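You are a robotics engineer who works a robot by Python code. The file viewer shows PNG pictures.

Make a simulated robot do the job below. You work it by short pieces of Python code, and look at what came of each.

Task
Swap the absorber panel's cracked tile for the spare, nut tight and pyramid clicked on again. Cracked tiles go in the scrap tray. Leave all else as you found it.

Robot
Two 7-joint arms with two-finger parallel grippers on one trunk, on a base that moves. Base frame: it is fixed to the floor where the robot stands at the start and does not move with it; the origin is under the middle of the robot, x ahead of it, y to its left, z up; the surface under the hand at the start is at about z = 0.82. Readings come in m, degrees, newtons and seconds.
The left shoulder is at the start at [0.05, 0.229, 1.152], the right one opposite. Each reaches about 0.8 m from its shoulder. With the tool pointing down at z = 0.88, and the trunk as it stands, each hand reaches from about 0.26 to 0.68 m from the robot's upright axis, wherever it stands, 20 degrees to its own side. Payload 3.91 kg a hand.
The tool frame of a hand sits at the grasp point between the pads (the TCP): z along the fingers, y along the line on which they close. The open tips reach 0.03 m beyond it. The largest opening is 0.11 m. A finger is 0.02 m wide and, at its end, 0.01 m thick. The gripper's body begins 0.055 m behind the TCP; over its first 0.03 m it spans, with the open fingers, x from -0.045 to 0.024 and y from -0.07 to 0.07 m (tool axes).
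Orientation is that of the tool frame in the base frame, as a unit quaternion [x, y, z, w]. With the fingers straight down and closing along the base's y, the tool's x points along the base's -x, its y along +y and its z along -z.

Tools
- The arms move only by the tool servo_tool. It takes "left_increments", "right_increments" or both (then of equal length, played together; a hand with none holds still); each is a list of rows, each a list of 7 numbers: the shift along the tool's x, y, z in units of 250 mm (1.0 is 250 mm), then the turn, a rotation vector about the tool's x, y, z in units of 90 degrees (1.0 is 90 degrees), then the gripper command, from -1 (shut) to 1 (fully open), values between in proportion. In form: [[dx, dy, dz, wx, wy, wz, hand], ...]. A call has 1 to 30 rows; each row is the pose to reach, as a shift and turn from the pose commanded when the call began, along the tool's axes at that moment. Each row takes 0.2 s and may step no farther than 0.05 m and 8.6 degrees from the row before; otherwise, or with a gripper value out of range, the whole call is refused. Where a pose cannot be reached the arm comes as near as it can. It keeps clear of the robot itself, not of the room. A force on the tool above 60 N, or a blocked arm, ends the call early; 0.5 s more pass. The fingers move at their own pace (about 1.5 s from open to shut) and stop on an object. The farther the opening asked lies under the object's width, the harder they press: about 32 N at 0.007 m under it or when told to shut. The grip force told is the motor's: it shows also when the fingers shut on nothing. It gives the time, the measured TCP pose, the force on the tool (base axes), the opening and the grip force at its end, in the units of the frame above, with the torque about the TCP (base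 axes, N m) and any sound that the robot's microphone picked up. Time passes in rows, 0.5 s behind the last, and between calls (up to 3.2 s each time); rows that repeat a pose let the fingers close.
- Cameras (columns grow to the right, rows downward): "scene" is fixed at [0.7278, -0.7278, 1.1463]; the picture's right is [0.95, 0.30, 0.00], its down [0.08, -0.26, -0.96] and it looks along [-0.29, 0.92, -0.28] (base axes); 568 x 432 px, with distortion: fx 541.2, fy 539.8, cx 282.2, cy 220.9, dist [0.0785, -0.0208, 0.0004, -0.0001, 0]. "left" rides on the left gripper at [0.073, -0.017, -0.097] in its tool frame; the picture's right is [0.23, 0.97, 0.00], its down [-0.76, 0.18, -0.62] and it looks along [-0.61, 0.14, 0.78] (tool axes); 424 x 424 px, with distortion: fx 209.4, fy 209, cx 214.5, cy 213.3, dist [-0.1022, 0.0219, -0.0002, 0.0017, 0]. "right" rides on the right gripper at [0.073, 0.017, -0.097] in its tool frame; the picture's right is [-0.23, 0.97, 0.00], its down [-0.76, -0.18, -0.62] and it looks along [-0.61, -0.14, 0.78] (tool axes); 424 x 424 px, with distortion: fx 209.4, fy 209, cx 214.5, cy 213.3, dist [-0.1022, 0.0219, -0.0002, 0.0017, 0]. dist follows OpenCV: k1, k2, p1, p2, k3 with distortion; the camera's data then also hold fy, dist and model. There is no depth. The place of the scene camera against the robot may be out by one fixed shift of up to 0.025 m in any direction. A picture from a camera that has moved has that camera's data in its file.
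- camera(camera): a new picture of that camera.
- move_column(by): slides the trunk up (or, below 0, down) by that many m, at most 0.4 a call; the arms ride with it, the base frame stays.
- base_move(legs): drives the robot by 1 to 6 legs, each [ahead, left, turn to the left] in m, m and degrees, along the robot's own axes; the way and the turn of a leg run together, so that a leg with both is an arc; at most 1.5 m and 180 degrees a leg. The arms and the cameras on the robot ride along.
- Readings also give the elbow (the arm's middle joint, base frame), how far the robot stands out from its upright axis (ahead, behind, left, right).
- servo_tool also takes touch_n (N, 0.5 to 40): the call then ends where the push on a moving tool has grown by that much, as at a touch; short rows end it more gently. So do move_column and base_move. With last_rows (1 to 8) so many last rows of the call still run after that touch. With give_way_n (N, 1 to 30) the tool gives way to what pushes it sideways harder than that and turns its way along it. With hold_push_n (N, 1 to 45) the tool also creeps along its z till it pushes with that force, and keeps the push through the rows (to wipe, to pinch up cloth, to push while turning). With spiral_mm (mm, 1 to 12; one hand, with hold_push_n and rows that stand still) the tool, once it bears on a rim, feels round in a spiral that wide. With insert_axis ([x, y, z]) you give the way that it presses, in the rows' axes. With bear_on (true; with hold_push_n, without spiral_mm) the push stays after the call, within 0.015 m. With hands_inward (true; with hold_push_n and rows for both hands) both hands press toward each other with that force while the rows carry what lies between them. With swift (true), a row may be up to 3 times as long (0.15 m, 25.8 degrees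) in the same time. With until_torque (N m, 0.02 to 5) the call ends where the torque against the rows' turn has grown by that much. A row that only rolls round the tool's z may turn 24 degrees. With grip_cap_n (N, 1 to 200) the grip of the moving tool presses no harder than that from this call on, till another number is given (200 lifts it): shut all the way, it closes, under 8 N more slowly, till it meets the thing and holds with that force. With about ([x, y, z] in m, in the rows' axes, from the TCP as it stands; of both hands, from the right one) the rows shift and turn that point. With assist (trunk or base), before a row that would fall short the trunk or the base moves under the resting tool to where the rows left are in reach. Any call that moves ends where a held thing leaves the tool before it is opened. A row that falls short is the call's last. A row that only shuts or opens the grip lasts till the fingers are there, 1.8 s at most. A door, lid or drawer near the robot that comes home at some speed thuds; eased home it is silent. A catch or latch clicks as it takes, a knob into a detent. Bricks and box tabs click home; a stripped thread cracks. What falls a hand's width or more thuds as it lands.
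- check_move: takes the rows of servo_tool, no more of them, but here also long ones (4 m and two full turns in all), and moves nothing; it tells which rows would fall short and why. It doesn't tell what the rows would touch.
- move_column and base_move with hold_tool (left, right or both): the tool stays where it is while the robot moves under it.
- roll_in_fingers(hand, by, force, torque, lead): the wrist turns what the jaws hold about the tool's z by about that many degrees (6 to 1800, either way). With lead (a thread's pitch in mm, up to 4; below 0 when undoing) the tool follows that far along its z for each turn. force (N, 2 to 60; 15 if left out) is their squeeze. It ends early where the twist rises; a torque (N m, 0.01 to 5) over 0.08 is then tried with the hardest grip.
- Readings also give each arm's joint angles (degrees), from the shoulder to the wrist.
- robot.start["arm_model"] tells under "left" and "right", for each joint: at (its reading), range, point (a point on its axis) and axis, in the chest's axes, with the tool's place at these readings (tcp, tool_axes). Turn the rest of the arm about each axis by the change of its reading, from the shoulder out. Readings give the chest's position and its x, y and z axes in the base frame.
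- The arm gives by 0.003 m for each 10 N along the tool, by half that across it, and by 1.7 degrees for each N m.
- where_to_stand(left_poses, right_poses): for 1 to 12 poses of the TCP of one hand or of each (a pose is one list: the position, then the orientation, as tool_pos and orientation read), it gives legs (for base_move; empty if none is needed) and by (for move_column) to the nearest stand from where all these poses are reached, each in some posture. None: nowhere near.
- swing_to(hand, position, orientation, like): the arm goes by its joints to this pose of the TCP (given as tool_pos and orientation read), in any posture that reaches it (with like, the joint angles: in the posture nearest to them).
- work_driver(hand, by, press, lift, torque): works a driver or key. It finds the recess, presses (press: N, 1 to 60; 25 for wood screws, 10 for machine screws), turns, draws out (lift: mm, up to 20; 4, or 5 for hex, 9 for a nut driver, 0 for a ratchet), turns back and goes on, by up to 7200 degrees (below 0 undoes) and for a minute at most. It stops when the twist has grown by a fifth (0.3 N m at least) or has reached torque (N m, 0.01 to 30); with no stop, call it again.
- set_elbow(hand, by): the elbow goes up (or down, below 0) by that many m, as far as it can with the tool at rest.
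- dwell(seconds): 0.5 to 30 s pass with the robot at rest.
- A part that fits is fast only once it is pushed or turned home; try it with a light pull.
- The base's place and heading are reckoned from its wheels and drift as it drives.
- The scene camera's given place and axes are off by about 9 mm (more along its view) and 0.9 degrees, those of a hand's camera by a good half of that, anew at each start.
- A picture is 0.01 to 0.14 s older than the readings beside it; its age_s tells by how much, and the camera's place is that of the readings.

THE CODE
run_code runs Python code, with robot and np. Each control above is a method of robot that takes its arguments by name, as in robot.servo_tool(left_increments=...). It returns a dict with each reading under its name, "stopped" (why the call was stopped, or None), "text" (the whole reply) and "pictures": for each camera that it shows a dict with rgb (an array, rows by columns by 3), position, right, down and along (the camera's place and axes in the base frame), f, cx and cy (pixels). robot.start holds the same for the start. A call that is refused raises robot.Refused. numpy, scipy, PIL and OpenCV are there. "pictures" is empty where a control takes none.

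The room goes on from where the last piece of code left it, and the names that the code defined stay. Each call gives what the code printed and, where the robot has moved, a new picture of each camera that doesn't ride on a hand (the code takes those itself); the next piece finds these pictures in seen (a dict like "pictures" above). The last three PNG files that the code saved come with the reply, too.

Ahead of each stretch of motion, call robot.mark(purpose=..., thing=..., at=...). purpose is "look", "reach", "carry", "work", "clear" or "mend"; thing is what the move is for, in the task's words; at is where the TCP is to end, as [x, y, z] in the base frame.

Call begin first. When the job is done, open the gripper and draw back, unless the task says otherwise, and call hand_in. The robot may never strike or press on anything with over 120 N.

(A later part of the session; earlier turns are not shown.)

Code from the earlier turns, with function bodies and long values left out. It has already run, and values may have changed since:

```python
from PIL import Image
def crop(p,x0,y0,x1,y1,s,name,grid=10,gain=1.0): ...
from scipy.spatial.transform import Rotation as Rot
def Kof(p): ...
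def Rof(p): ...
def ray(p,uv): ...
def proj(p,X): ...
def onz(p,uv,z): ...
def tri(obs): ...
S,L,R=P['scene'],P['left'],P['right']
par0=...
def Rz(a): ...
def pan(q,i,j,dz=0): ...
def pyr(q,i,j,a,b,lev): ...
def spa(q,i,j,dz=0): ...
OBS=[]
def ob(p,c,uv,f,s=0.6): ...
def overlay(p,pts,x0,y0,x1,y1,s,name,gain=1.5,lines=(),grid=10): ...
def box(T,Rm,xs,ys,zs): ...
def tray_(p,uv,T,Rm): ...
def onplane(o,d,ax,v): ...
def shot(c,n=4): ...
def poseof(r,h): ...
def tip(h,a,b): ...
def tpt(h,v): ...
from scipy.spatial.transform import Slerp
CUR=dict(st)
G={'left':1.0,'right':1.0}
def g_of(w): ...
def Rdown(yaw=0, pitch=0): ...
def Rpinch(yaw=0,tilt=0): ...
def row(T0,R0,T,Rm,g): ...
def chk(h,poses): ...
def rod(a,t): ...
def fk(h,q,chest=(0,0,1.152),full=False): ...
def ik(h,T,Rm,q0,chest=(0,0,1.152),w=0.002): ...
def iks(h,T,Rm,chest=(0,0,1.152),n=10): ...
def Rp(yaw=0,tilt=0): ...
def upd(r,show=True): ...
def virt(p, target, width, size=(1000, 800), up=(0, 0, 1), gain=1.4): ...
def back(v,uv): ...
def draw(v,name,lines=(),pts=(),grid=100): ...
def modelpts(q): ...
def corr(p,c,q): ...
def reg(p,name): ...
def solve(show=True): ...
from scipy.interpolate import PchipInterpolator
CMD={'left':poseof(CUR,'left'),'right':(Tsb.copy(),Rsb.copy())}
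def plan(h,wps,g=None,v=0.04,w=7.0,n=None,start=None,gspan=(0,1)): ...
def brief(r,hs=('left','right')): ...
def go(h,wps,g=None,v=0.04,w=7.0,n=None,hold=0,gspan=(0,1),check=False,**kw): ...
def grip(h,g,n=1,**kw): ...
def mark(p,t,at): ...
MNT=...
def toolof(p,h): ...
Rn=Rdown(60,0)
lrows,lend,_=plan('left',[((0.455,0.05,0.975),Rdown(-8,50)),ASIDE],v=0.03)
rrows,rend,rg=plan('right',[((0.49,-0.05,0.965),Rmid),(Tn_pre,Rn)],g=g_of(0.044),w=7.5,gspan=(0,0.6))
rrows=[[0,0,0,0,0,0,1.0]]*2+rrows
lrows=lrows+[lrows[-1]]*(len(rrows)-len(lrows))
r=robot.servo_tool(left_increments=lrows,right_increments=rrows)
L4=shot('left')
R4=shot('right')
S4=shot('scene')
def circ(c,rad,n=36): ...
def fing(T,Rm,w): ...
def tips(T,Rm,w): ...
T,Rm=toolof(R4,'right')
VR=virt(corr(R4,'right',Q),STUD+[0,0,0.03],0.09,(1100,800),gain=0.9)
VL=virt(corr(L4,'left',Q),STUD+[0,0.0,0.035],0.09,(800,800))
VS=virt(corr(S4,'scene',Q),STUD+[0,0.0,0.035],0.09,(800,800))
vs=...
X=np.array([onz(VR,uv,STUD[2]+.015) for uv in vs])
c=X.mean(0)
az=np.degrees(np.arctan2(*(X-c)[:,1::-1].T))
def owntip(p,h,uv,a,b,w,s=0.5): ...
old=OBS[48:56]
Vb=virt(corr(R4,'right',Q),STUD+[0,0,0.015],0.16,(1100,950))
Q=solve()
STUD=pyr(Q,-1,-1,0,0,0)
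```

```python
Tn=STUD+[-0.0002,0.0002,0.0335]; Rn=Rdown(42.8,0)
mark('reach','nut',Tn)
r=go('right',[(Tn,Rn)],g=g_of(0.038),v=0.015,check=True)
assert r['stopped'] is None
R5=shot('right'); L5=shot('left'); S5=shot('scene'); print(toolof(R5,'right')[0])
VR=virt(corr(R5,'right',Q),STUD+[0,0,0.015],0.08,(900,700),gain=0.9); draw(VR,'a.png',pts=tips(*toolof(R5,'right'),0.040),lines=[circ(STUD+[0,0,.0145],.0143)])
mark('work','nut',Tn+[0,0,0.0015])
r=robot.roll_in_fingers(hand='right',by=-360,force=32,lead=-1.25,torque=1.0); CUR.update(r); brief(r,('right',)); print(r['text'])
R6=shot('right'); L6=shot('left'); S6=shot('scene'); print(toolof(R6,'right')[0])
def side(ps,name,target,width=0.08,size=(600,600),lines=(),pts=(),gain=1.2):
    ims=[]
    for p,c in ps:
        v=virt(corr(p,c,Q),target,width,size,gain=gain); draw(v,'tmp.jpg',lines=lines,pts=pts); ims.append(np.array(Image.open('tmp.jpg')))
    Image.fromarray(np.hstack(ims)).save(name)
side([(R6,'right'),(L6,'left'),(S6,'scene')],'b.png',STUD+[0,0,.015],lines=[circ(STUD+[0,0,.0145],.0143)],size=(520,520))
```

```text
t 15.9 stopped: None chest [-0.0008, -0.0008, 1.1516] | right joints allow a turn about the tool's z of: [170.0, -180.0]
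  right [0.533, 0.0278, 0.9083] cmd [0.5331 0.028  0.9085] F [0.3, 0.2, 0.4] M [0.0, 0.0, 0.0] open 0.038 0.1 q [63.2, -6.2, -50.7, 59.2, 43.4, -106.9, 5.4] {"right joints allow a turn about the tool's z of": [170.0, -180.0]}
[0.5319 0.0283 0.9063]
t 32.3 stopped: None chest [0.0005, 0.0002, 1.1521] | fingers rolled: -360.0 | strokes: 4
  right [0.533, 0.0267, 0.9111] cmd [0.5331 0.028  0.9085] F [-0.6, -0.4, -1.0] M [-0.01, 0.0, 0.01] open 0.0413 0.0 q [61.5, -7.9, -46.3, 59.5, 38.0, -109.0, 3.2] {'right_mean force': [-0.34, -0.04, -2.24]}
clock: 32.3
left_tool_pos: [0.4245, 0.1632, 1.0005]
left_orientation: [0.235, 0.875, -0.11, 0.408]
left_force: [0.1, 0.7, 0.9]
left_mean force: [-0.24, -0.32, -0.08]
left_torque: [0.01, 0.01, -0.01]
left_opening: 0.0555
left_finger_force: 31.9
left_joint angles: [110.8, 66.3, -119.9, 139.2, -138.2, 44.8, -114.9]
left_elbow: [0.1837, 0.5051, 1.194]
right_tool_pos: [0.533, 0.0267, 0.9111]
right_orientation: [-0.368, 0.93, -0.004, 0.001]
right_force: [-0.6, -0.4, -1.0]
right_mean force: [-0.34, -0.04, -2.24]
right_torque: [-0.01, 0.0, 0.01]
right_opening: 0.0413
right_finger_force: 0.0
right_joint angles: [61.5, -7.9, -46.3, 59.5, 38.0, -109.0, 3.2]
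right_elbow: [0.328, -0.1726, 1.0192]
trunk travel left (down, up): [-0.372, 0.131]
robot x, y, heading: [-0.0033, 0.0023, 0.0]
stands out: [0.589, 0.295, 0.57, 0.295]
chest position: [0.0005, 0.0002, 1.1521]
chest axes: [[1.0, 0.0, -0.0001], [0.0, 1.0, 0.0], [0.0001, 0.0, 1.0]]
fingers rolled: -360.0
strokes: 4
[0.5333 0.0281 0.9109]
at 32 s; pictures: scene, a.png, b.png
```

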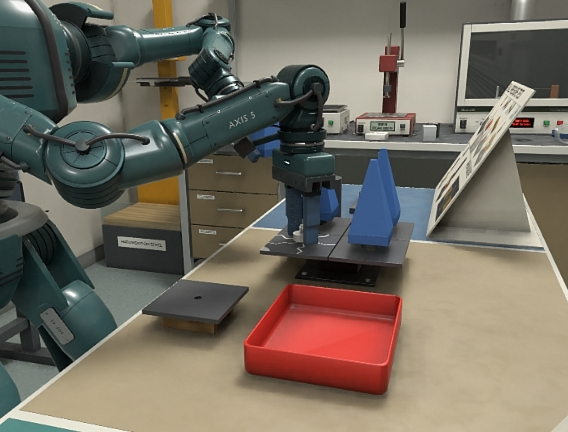

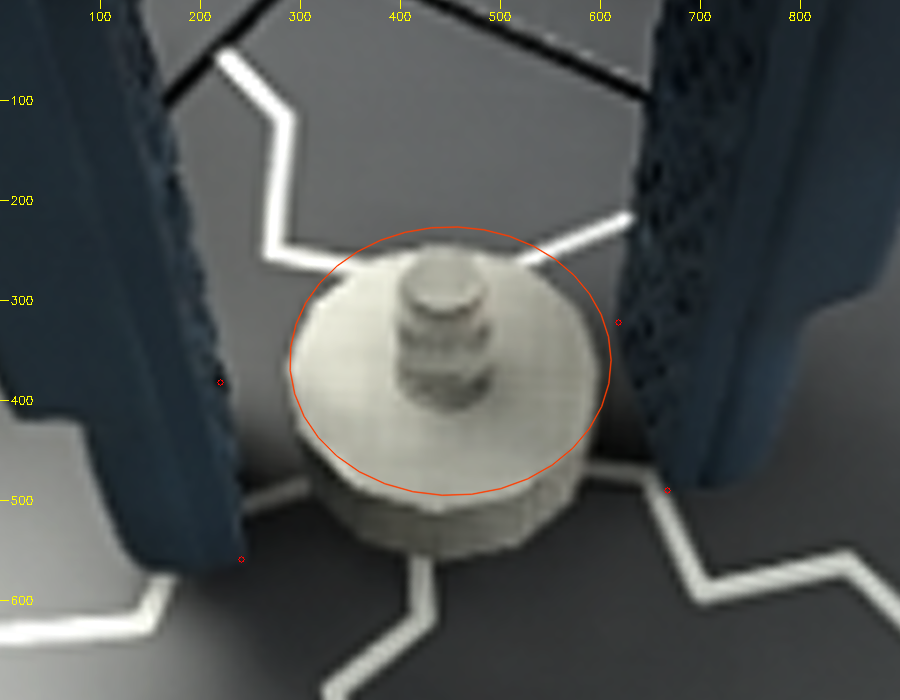

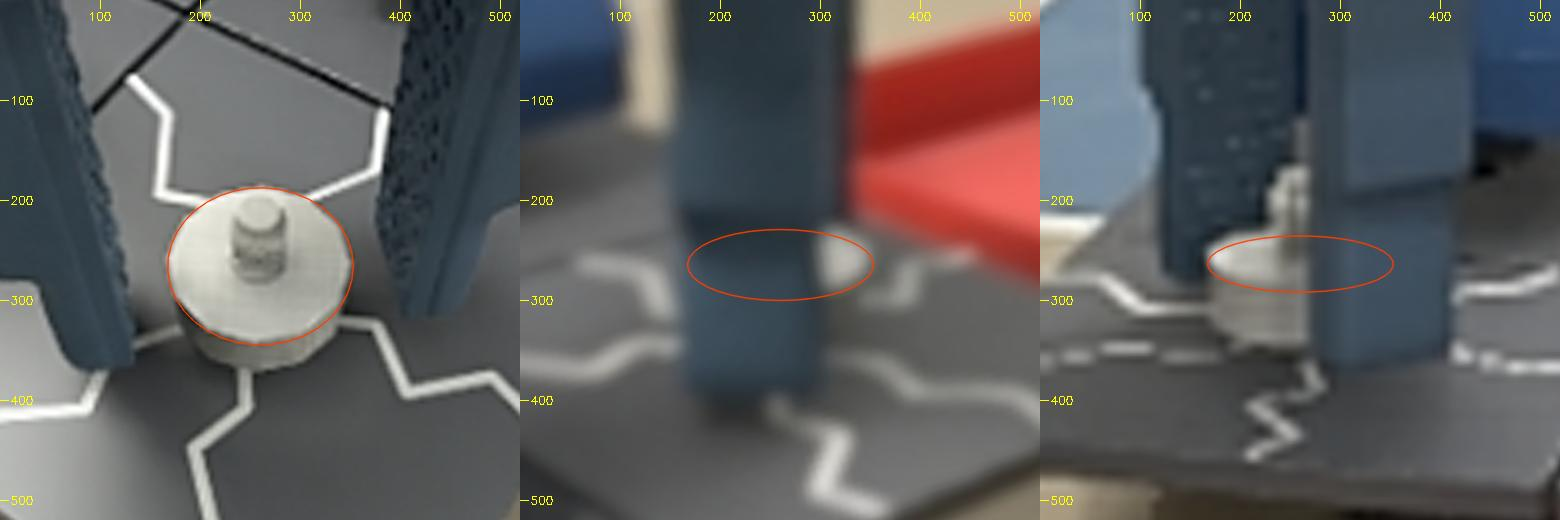

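```python
L6b=dict(L5); L6b['rgb']=L6['rgb']
side([(L5,'left'),(L6b,'left')],'a.png',STUD+[0,0,.015],lines=[circ(STUD+[0,0,.0145],.0143)],size=(700,700),width=0.06)
side([(S5,'scene'),(S6,'scene')],'b.png',STUD+[0,0,.015],lines=[circ(STUD+[0,0,.0145],.0143)],size=(700,700),width=0.06)
side([(R5,'right'),(R6,'right')],'c.png',STUD+[0,0,.015],size=(700,700),width=0.06)
```

```text
at 32 s; pictures: a.png, b.png, c.png
```

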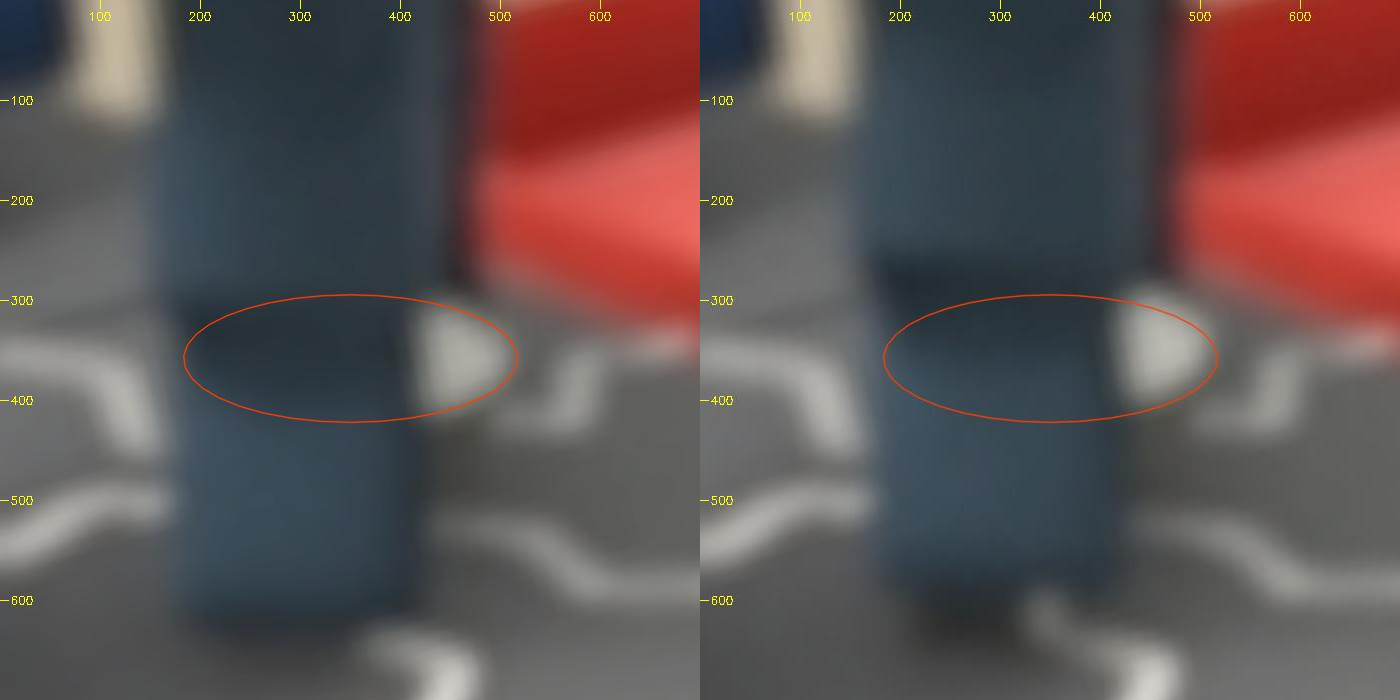

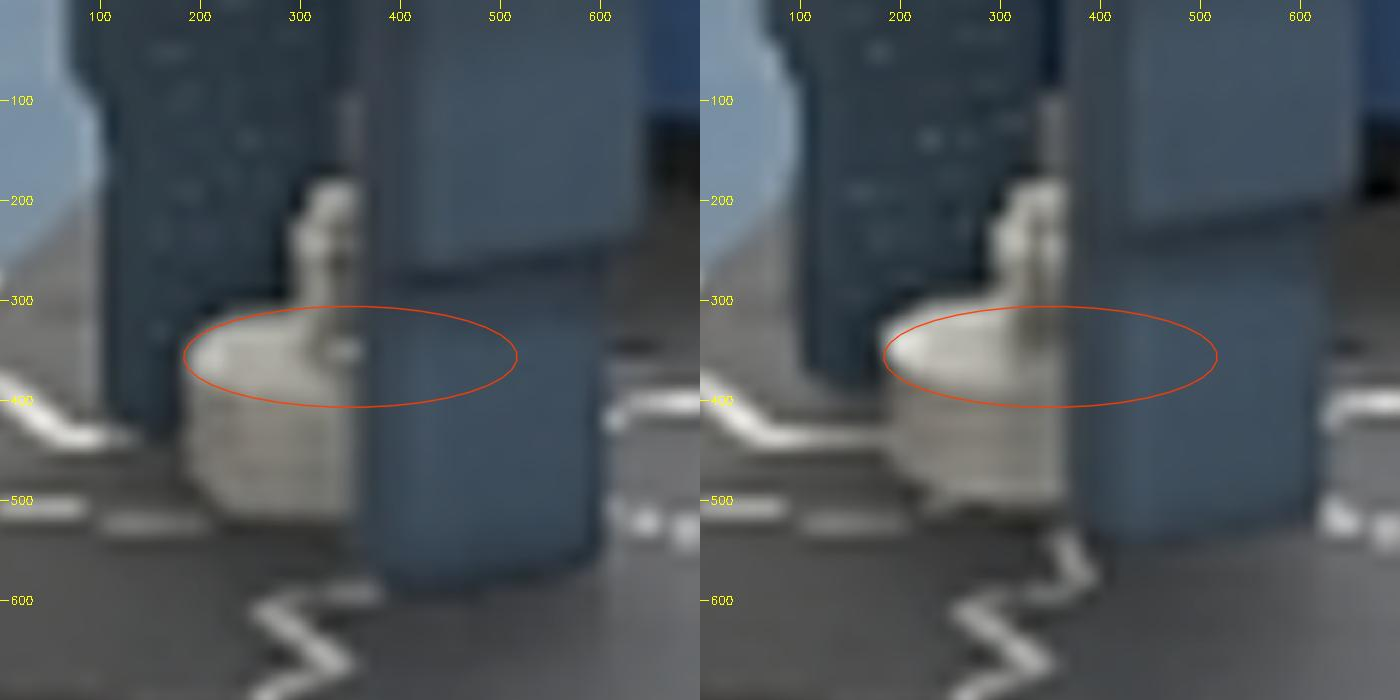

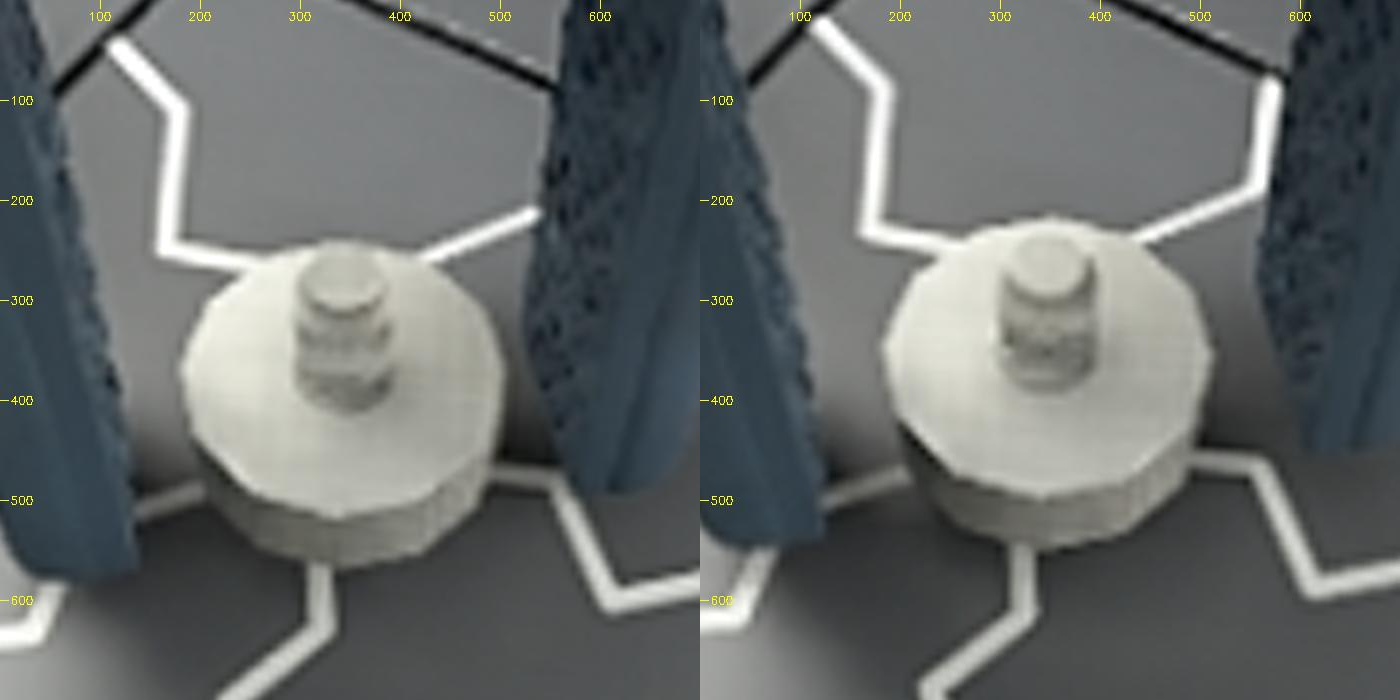

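```python
mark('work','nut',Tn+[0,0,0.009])
r=robot.roll_in_fingers(hand='right',by=-1800,force=20,lead=-1.25); CUR.update(r); CMD['right']=poseof(r,'right'); brief(r,('right',))
R7=shot('right'); L7=shot('left'); S7=shot('scene'); print(toolof(R7,'right')[0])
side([(R7,'right'),(L7,'left'),(S7,'scene')],'b.png',STUD+[0,0,.015],lines=[circ(STUD+[0,0,.0145],.0143)],size=(520,520))
```

```text
t 66.1 stopped: it has come off its thread and is still held chest [0.0004, 0.0002, 1.152] | fingers rolled: -880.0 | strokes: 6 | stopped: it has come off its thread and is still held
  right [0.5343, 0.0286, 0.9186] cmd [0.5343 0.0286 0.9186] F [-1.0, -0.3, -0.4] M [0.0, 0.02, -0.03] open 0.0265 18.0 q [69.6, -2.0, -62.0, 60.0, 57.6, -102.0, -149.9] {}
[0.5329 0.0265 0.9171]
at 66 s; pictures: scene, b.png
```

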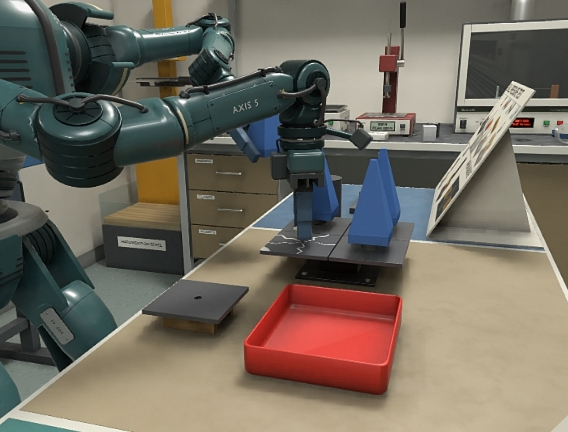

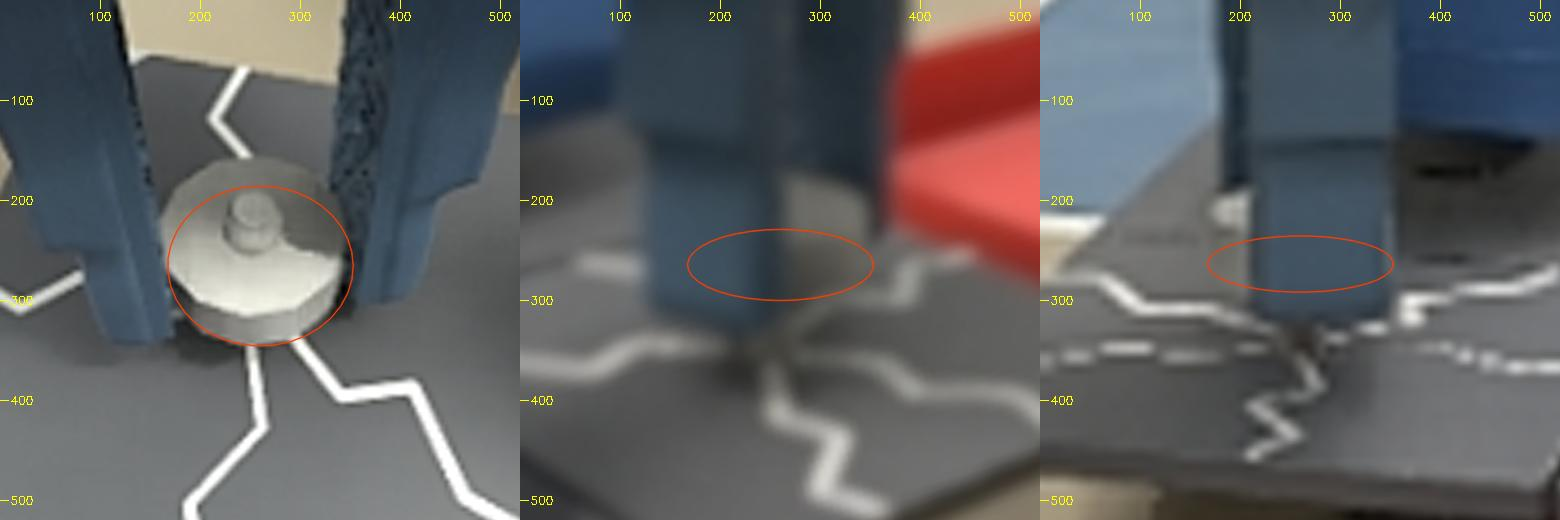

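```python
def est(h,p=None):
    # best guess of the true tool pose: mean of the reading, the joints and the camera's place
    T,Rm=poseof(CUR,h); Tf,Rf=fk(h,CUR[h+'_joint angles'],CUR['chest position']); Ts=[T,Tf]
    if p is not None: Ts.append(toolof(p,h)[0])
    return np.mean(Ts,0),Rm
T,Rm=est('right',R7); print(T,np.degrees(Rot.from_matrix(Rm@Rdown(202.8).T).as_rotvec()))
CMD['right']=(T,Rm)
NUTP=np.array([0.505,-0.058,0.82+0.0353]); RN=Rdown(90)
mark('carry','nut',NUTP)
up=[row(T,Rm,T+[0,0,d],Rm,-1) for d in (0.004,0.011,0.02,0.03)]
Tu=T+[0,0,0.03]
fR=Slerp([0,1],Rot.from_matrix([Rm,RN])); fP=PchipInterpolator([0,0.15,0.6,1],[Tu,Tu+[-0.003,-0.012,0.008],[NUTP[0],NUTP[1],0.935],NUTP+[0,0,0.012]])
N=15
rows=up+[row(T,Rm,fP(k/N),fR(min(1,k/14)).as_matrix(),-1) for k in range(1,N+1)]
t=robot.check_move(right_increments=rows)['text']; print(t)
assert 'every row' in t
r=robot.servo_tool(right_increments=rows); CUR.update(r); G['right']=-1; CMD['right']=(NUTP+[0,0,0.012],RN); brief(r,('right',))
R8=shot('right'); L8=shot('left'); S8=shot('scene'); T,Rm=est('right',R8); print(T,np.degrees(Rot.from_matrix(Rm@RN.T).as_rotvec()))
side([(R8,'right'),(L8,'left'),(S8,'scene')],'a.png',T+[0,0,-.03],lines=[circ(T+[0,0,-0.0353+.0145],.0143)],size=(520,520))
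side([(L8,'left'),(S8,'scene')],'b.png',STUD+[0,0,.01],size=(700,600),width=0.14)
```

```text
[0.5338 0.0276 0.9177] [ 0.4945 -0.134   0.2692]
every row is in reach
t 70.4 stopped: None chest [0.0004, 0.0002, 1.1526] | right joints allow a turn about the tool's z of: [220.0, -140.0]
  right [0.506, -0.0582, 0.868] cmd [ 0.505  -0.058   0.8673] F [0.4, 0.7, -0.5] M [-0.01, 0.02, 0.0] open 0.0262 30.8 q [63.7, 16.1, -68.1, 79.3, 62.3, -97.9, -34.0] {"right joints allow a turn about the tool's z of": [220.0, -140.0]}
[ 0.5055 -0.0582  0.8671] [-0.081   0.081   0.3242]
at 70 s; pictures: scene, a.png, b.png
```

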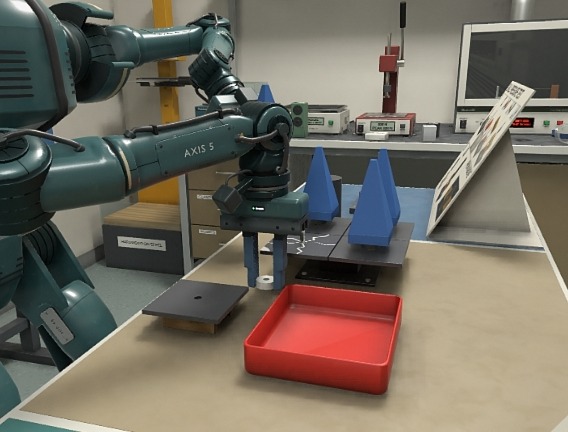

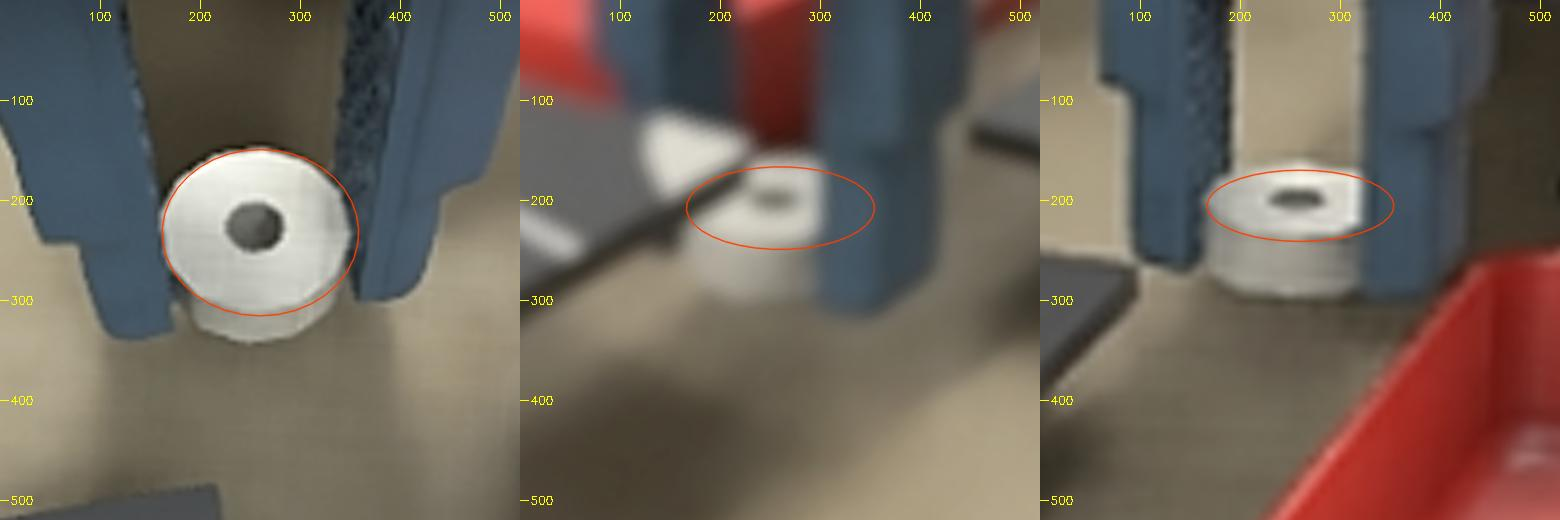

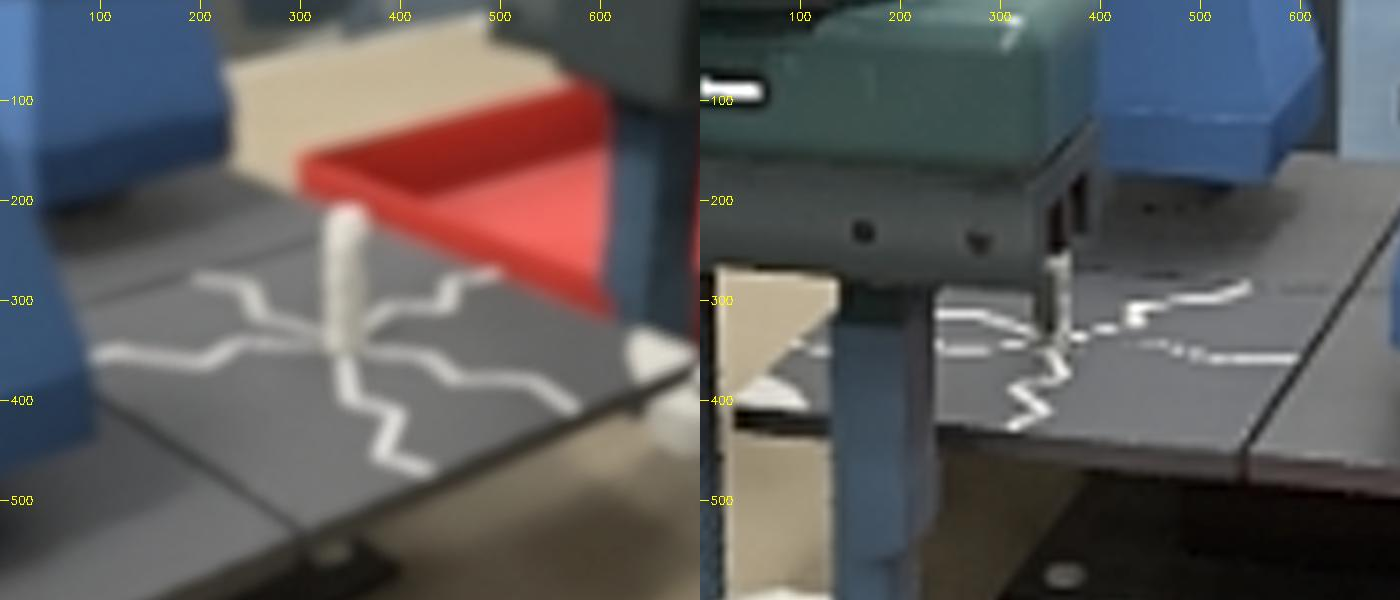

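```python
mark('carry','nut',[0.505,-0.058,0.8545])
r=go('right',[(np.array([0.505,-0.058,0.8535]),RN)],v=0.003,touch_n=2.0)
R9=shot('right'); S9=shot('scene'); T,Rm=est('right',R9); print(T)
side([(R9,'right'),(S9,'scene')],'a.png',T+[0,0,-.03],lines=[circ([T[0],T[1],0.8203+.0145],.0143)],size=(600,520))
```

```text
t 71.9 stopped: None chest [0.0004, 0.0002, 1.1526] | right joints allow a turn about the tool's z of: [220.0, -140.0]
  right [0.5047, -0.0596, 0.854] cmd [ 0.505  -0.058   0.8535] F [-0.7, 0.2, -0.4] M [-0.02, -0.02, 0.04] open 0.0262 30.5 q [62.6, 15.9, -68.6, 78.4, 61.4, -96.5, -34.1] {"right joints allow a turn about the tool's z of": [220.0, -140.0]}
[ 0.5052 -0.0587  0.8536]
at 72 s; pictures: scene, a.png
```

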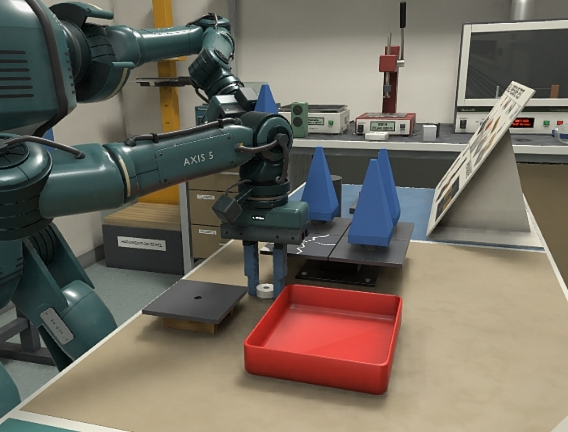

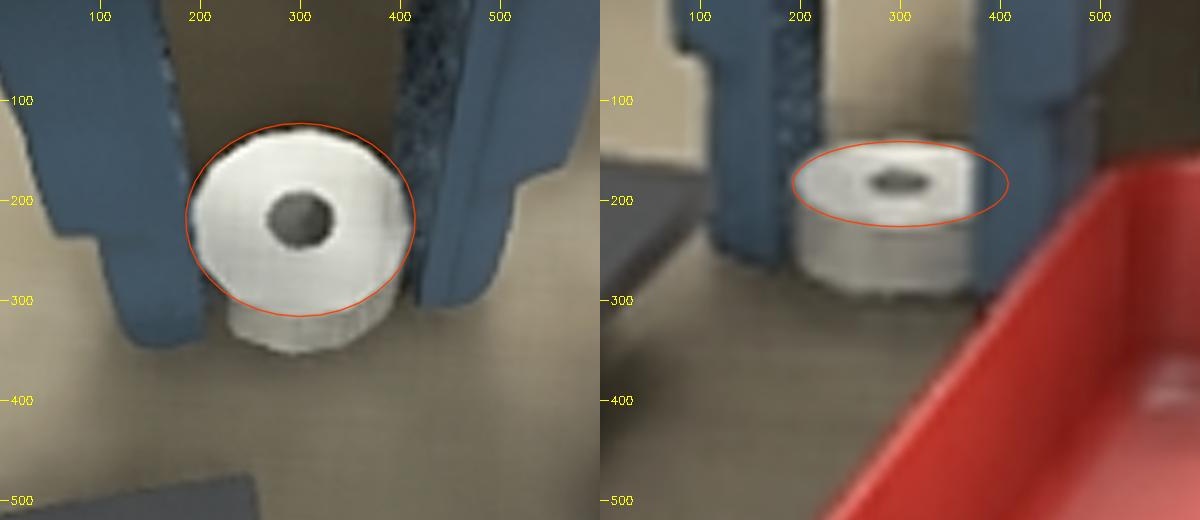

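```python
NUT_SET=(CMD['right'][0].copy(),RN)
Rt=Rp(0,3.5); Tt=np.array([0.4755,STUD[1],0.8737]); pre=Tt+[-0.04,0,0.003]
wps=[((0.502,-0.058,0.892),RN),((0.45,-0.035,0.915),Rp(0,50)),((0.425,0.012,0.90),Rp(0,16)),(pre,Rt)]
rows,_,_=plan('right',wps,g=g_of(0.024),v=0.03)
t=robot.check_move(right_increments=rows+[row(*CMD['right'],Tt,Rt,0),row(*CMD['right'],Tt+[0,0,.05],Rt,0)])['text']; print(len(rows),t)
assert 'every row' in t
mark('clear','nut',(0.502,-0.058,0.892))
grip('right',g_of(0.04))
mark('reach','cracked tile',Tt)
r=go('right',wps,g=g_of(0.024),v=0.03,gspan=(0.3,0.9))
R10=shot('right'); L10=shot('left'); S10=shot('scene'); T,Rm=est('right',R10); print(T,np.degrees(Rot.from_matrix(Rm@Rt.T).as_rotvec()))
VR=virt(corr(R10,'right',Q),STUD+[-0.02,-0.01,-.005],0.24,(1200,800),gain=1.9); draw(VR,'a.png',pts=modelpts(Q)[:9])
side([(L10,'left'),(S10,'scene')],'b.png',STUD+[-0.07,0,-.01],size=(750,600),width=0.28)
```

```text
15 every row is in reach
t 72.5 stopped: None chest [0.0004, 0.0002, 1.1526] | right joints allow a turn about the tool's z of: [220.0, -140.0]
  right [0.5047, -0.0596, 0.8539] cmd [ 0.505  -0.058   0.8535] F [-0.2, 0.0, 0.3] M [0.02, -0.03, -0.01] open 0.0403 0.1 q [62.6, 15.9, -68.6, 78.4, 61.4, -96.5, -34.1] {'right_mean force': [-0.01, -0.16, 0.01], "right joints allow a turn about the tool's z of": [220.0, -140.0]}
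t 76.0 stopped: None chest [0.0003, 0.0003, 1.1517] | right joints allow a turn about the tool's z of: [180.0, -230.0]
  right [0.4351, 0.028, 0.8793] cmd [0.4355 0.0278 0.8767] F [0.0, -0.2, -0.8] M [0.02, 0.01, -0.02] open 0.0235 0.1 q [56.3, 8.1, -110.5, 101.6, -32.2, -103.5, 15.7] {"right joints allow a turn about the tool's z of": [180.0, -230.0]}
[0.4349 0.028  0.8779] [ 0.2255 -0.4068 -0.1215]
at 76 s; pictures: scene, a.png, b.png
```

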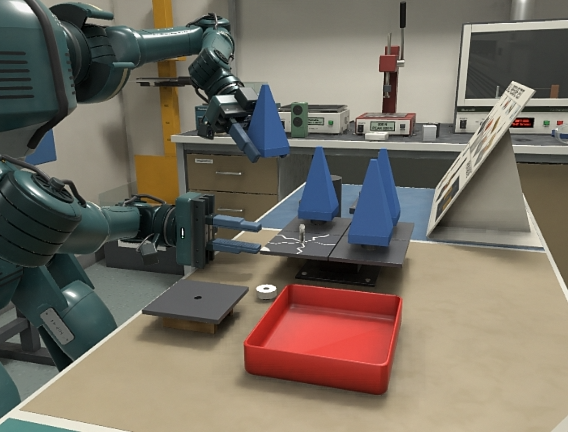

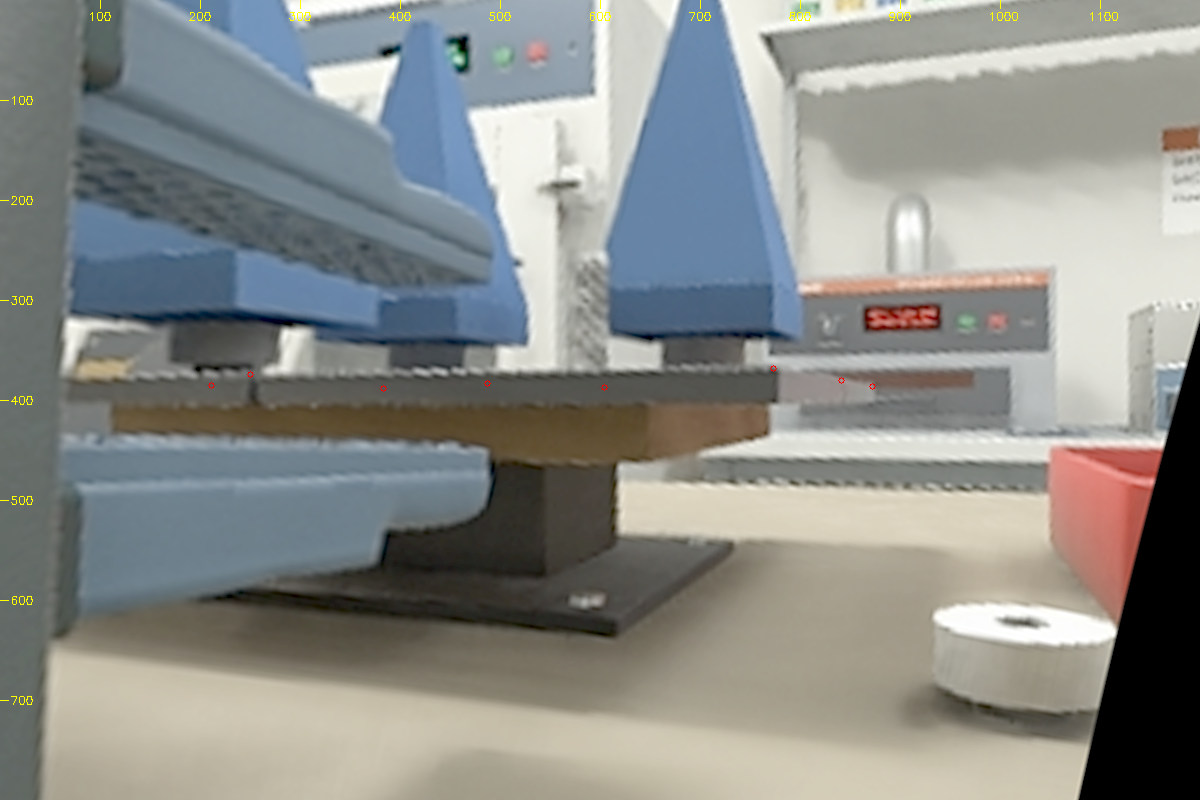

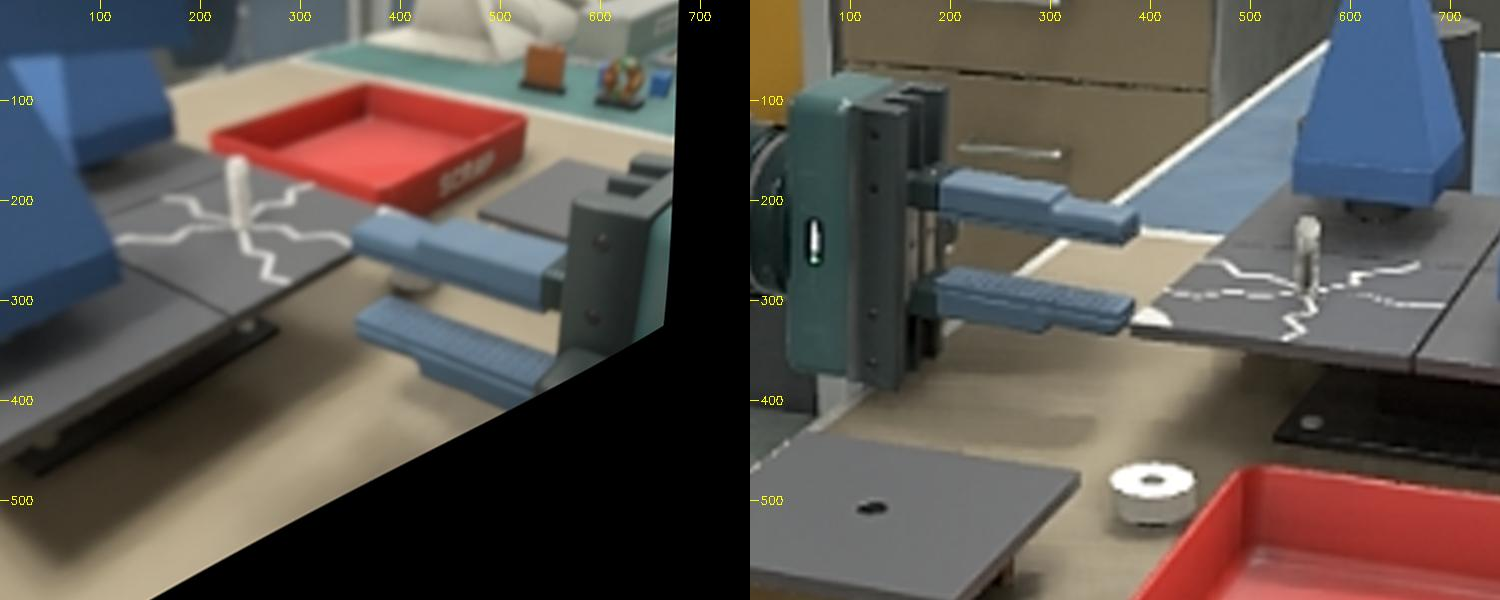

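```python
for uv,sg in (((647,462),(-1,-1)),((770,437),(1,-1)),((111,420),(-1,1))):
    o,d=ray(VR,uv); A=np.array([[d[0],-sg[0]],[d[1],-sg[1]]]); t,w=np.linalg.solve(A,np.array([Q['px'],Q['py']])-o[:2]); print(w,o+t*d)
print('tile edge x',pan(Q,-1,0))
# the tile's edge and the fingertips in this picture, in the tool frame
T,Rm=toolof(R10,'right')
for uv in ((480,370),(480,404)):
    o,d=ray(VR,uv); X=onplane(o,d,0,pan(Q,-1,0)[0]); print(X,Rm.T@(X-T))
print(proj(VR,tips(T,Rm,0.0235+0.0018)),T)
```

```text
0.07085664036008793 [0.5135 0.008  0.8578]
0.07008253510049085 [0.6544 0.0088 0.8576]
0.06917902680752419 [0.5151 0.148  0.8651]
tile edge x [0.4836 0.0788 0.875 ]
[0.4836 0.0293 0.8753] [-0.0016 -0.001   0.049 ]
[0.4836 0.0293 0.8693] [-0.0016  0.0049  0.0494]
[[380.3132 287.3124]
 [374.917  446.2216]
 [489.8133 282.5257]
 [485.1419 448.7415]] [0.4345 0.0276 0.877 ]
at 76 s; pictures: none, as the robot has not moved
```

```python
Tt=np.array([0.476,STUD[1],0.8737])
mark('reach','cracked tile',Tt)
r=go('right',[(Tt,Rt)],v=0.012)
assert r['stopped'] is None and np.linalg.norm(r['right_force'])<4
r=grip('right',-1)
R11=shot('right'); L11=shot('left'); S11=shot('scene'); T,Rm=est('right',R11); print(T,np.degrees(Rot.from_matrix(Rm@Rt.T).as_rotvec()))
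VR=virt(corr(R11,'right',Q),STUD+[-0.02,-0.01,-.005],0.2,(1000,600),gain=1.6); draw(VR,'a.png',pts=modelpts(Q)[:9])
side([(L11,'left'),(S11,'scene')],'b.png',STUD+[-0.05,0,-.01],size=(750,600),width=0.28)
```

```text
t 77.3 stopped: None chest [0.0003, 0.0002, 1.1517] | right joints allow a turn about the tool's z of: [180.0, -230.0]
  right [0.4756, 0.0279, 0.8744] cmd [0.476  0.0278 0.8737] F [-0.5, 0.7, 0.5] M [0.02, -0.04, -0.02] open 0.0235 0.1 q [57.8, 8.7, -107.8, 95.9, -30.2, -96.4, 16.9] {"right joints allow a turn about the tool's z of": [180.0, -230.0]}
t 78.1 stopped: None chest [0.0001, 0.0002, 1.1517] | right joints allow a turn about the tool's z of: [180.0, -230.0]
  right [0.4765, 0.0277, 0.8767] cmd [0.476  0.0278 0.8737] F [-0.7, -0.2, 1.8] M [-0.09, -0.39, 0.03] open 0.0059 31.6 q [57.8, 8.6, -108.0, 95.7, -30.9, -96.6, 17.0] {'right_mean force': [-0.33, 0.26, 1.39], "right joints allow a turn about the tool's z of": [180.0, -230.0]}
[0.4762 0.0276 0.8767] [ 0.118  -0.9794  0.111 ]
at 78 s; pictures: scene, a.png, b.png
```

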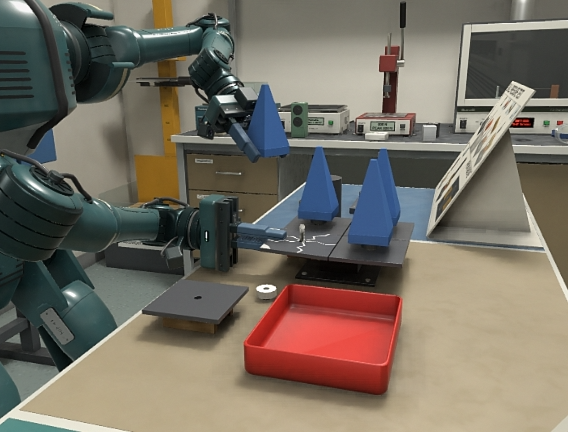

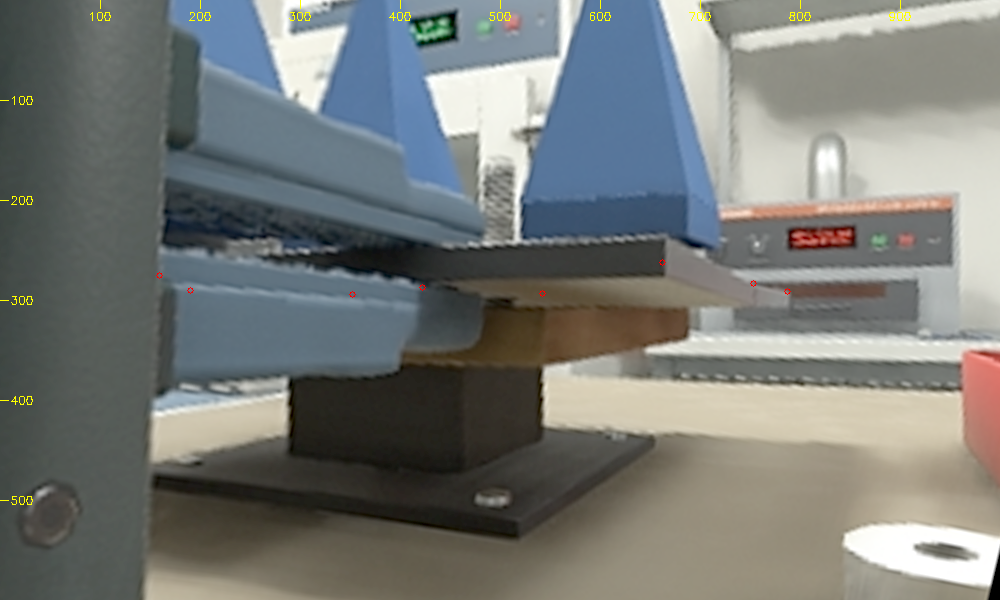

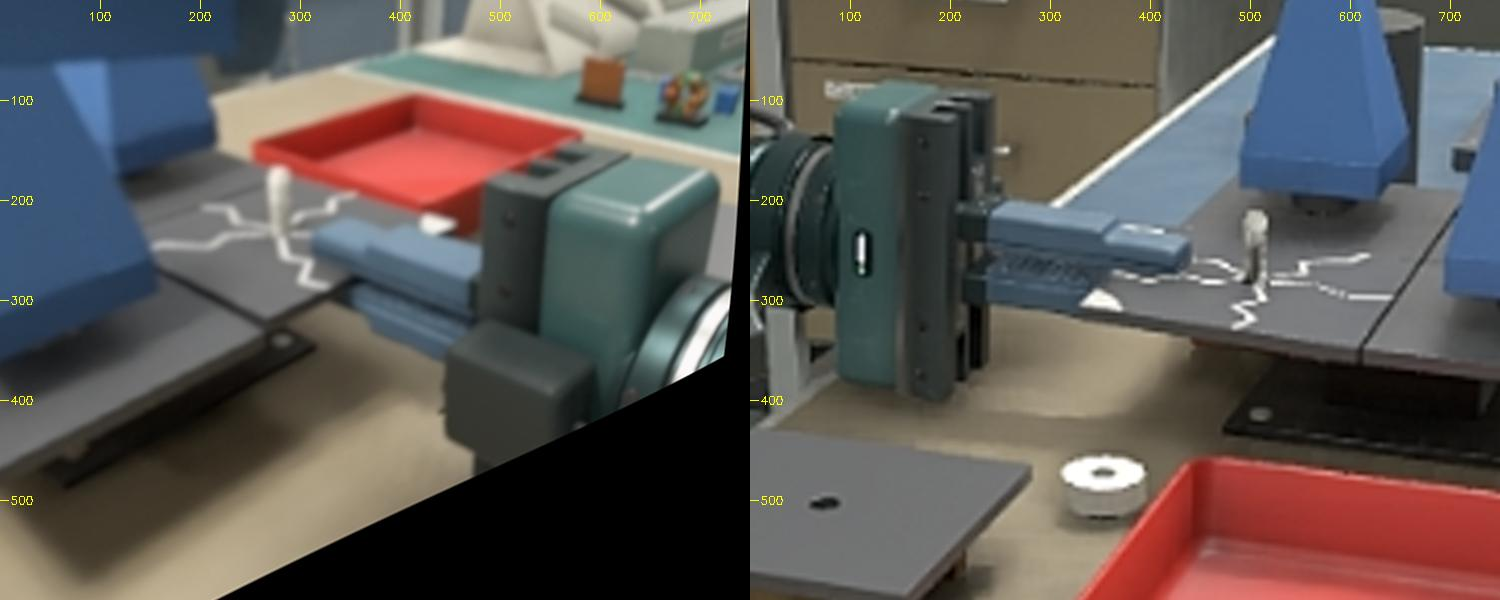

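```python
mark('carry','cracked tile',Tt+[0,0,0.048])
r=go('right',[(Tt+[0,0,0.008],Rp(0,1.5)),(Tt+[0,0,0.048],Rp(0,1))],v=0.008)
R12=shot('right'); L12=shot('left'); S12=shot('scene'); T,Rm=est('right',R12); print(T,np.degrees(Rot.from_matrix(Rm@Rp(0,1).T).as_rotvec()))
def tilebox(T,Rm,d=0.0573,x=0): return box(T,Rm,(x-.05,x+.05),(-.00275,.00275),(d-.05,d+.05))
VR=virt(corr(R12,'right',Q),STUD+[-0.01,-0.01,.025],0.2,(1100,700),gain=1.6); draw(VR,'a.png',pts=modelpts(Q)[:9]+[STUD+[0,0,.03]])
side([(L12,'left'),(S12,'scene')],'b.png',STUD+[-0.01,0,.02],size=(750,600),width=0.2,lines=tilebox(T,Rm))
Sc=corr(S,'scene',Q)
print([onz(Sc,uv,0.856) for uv in [(241,344),(287.5,282.5),(402.5,295),(386.5,366)]])
print([onz(corr(R,'right',Q),uv,0.856) for uv in [(167,237),(247,222)]])
```

```text
t 80.2 stopped: None chest [0.0003, 0.0005, 1.1524] | right joints allow a turn about the tool's z of: [190.0, -230.0]
  right [0.4763, 0.0289, 0.9229] cmd [0.476  0.0278 0.9217] F [0.3, -0.4, -2.2] M [0.02, 0.16, 0.03] open 0.0059 32.2 q [61.6, 9.7, -105.9, 101.8, -29.3, -99.2, 12.9] {"right joints allow a turn about the tool's z of": [190.0, -230.0]}
[0.4761 0.0282 0.9219] [ 0.1146  0.0313 -0.001 ]
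[array([ 0.5449, -0.2515,  0.856 ]), array([ 0.544 , -0.0827,  0.856 ]), array([ 0.6923, -0.0808,  0.856 ]), array([ 0.6931, -0.251 ,  0.856 ])]
[array([ 0.543 , -0.2474,  0.856 ]), array([ 0.5403, -0.0793,  0.856 ])]
at 80 s; pictures: scene, a.png, b.png
```

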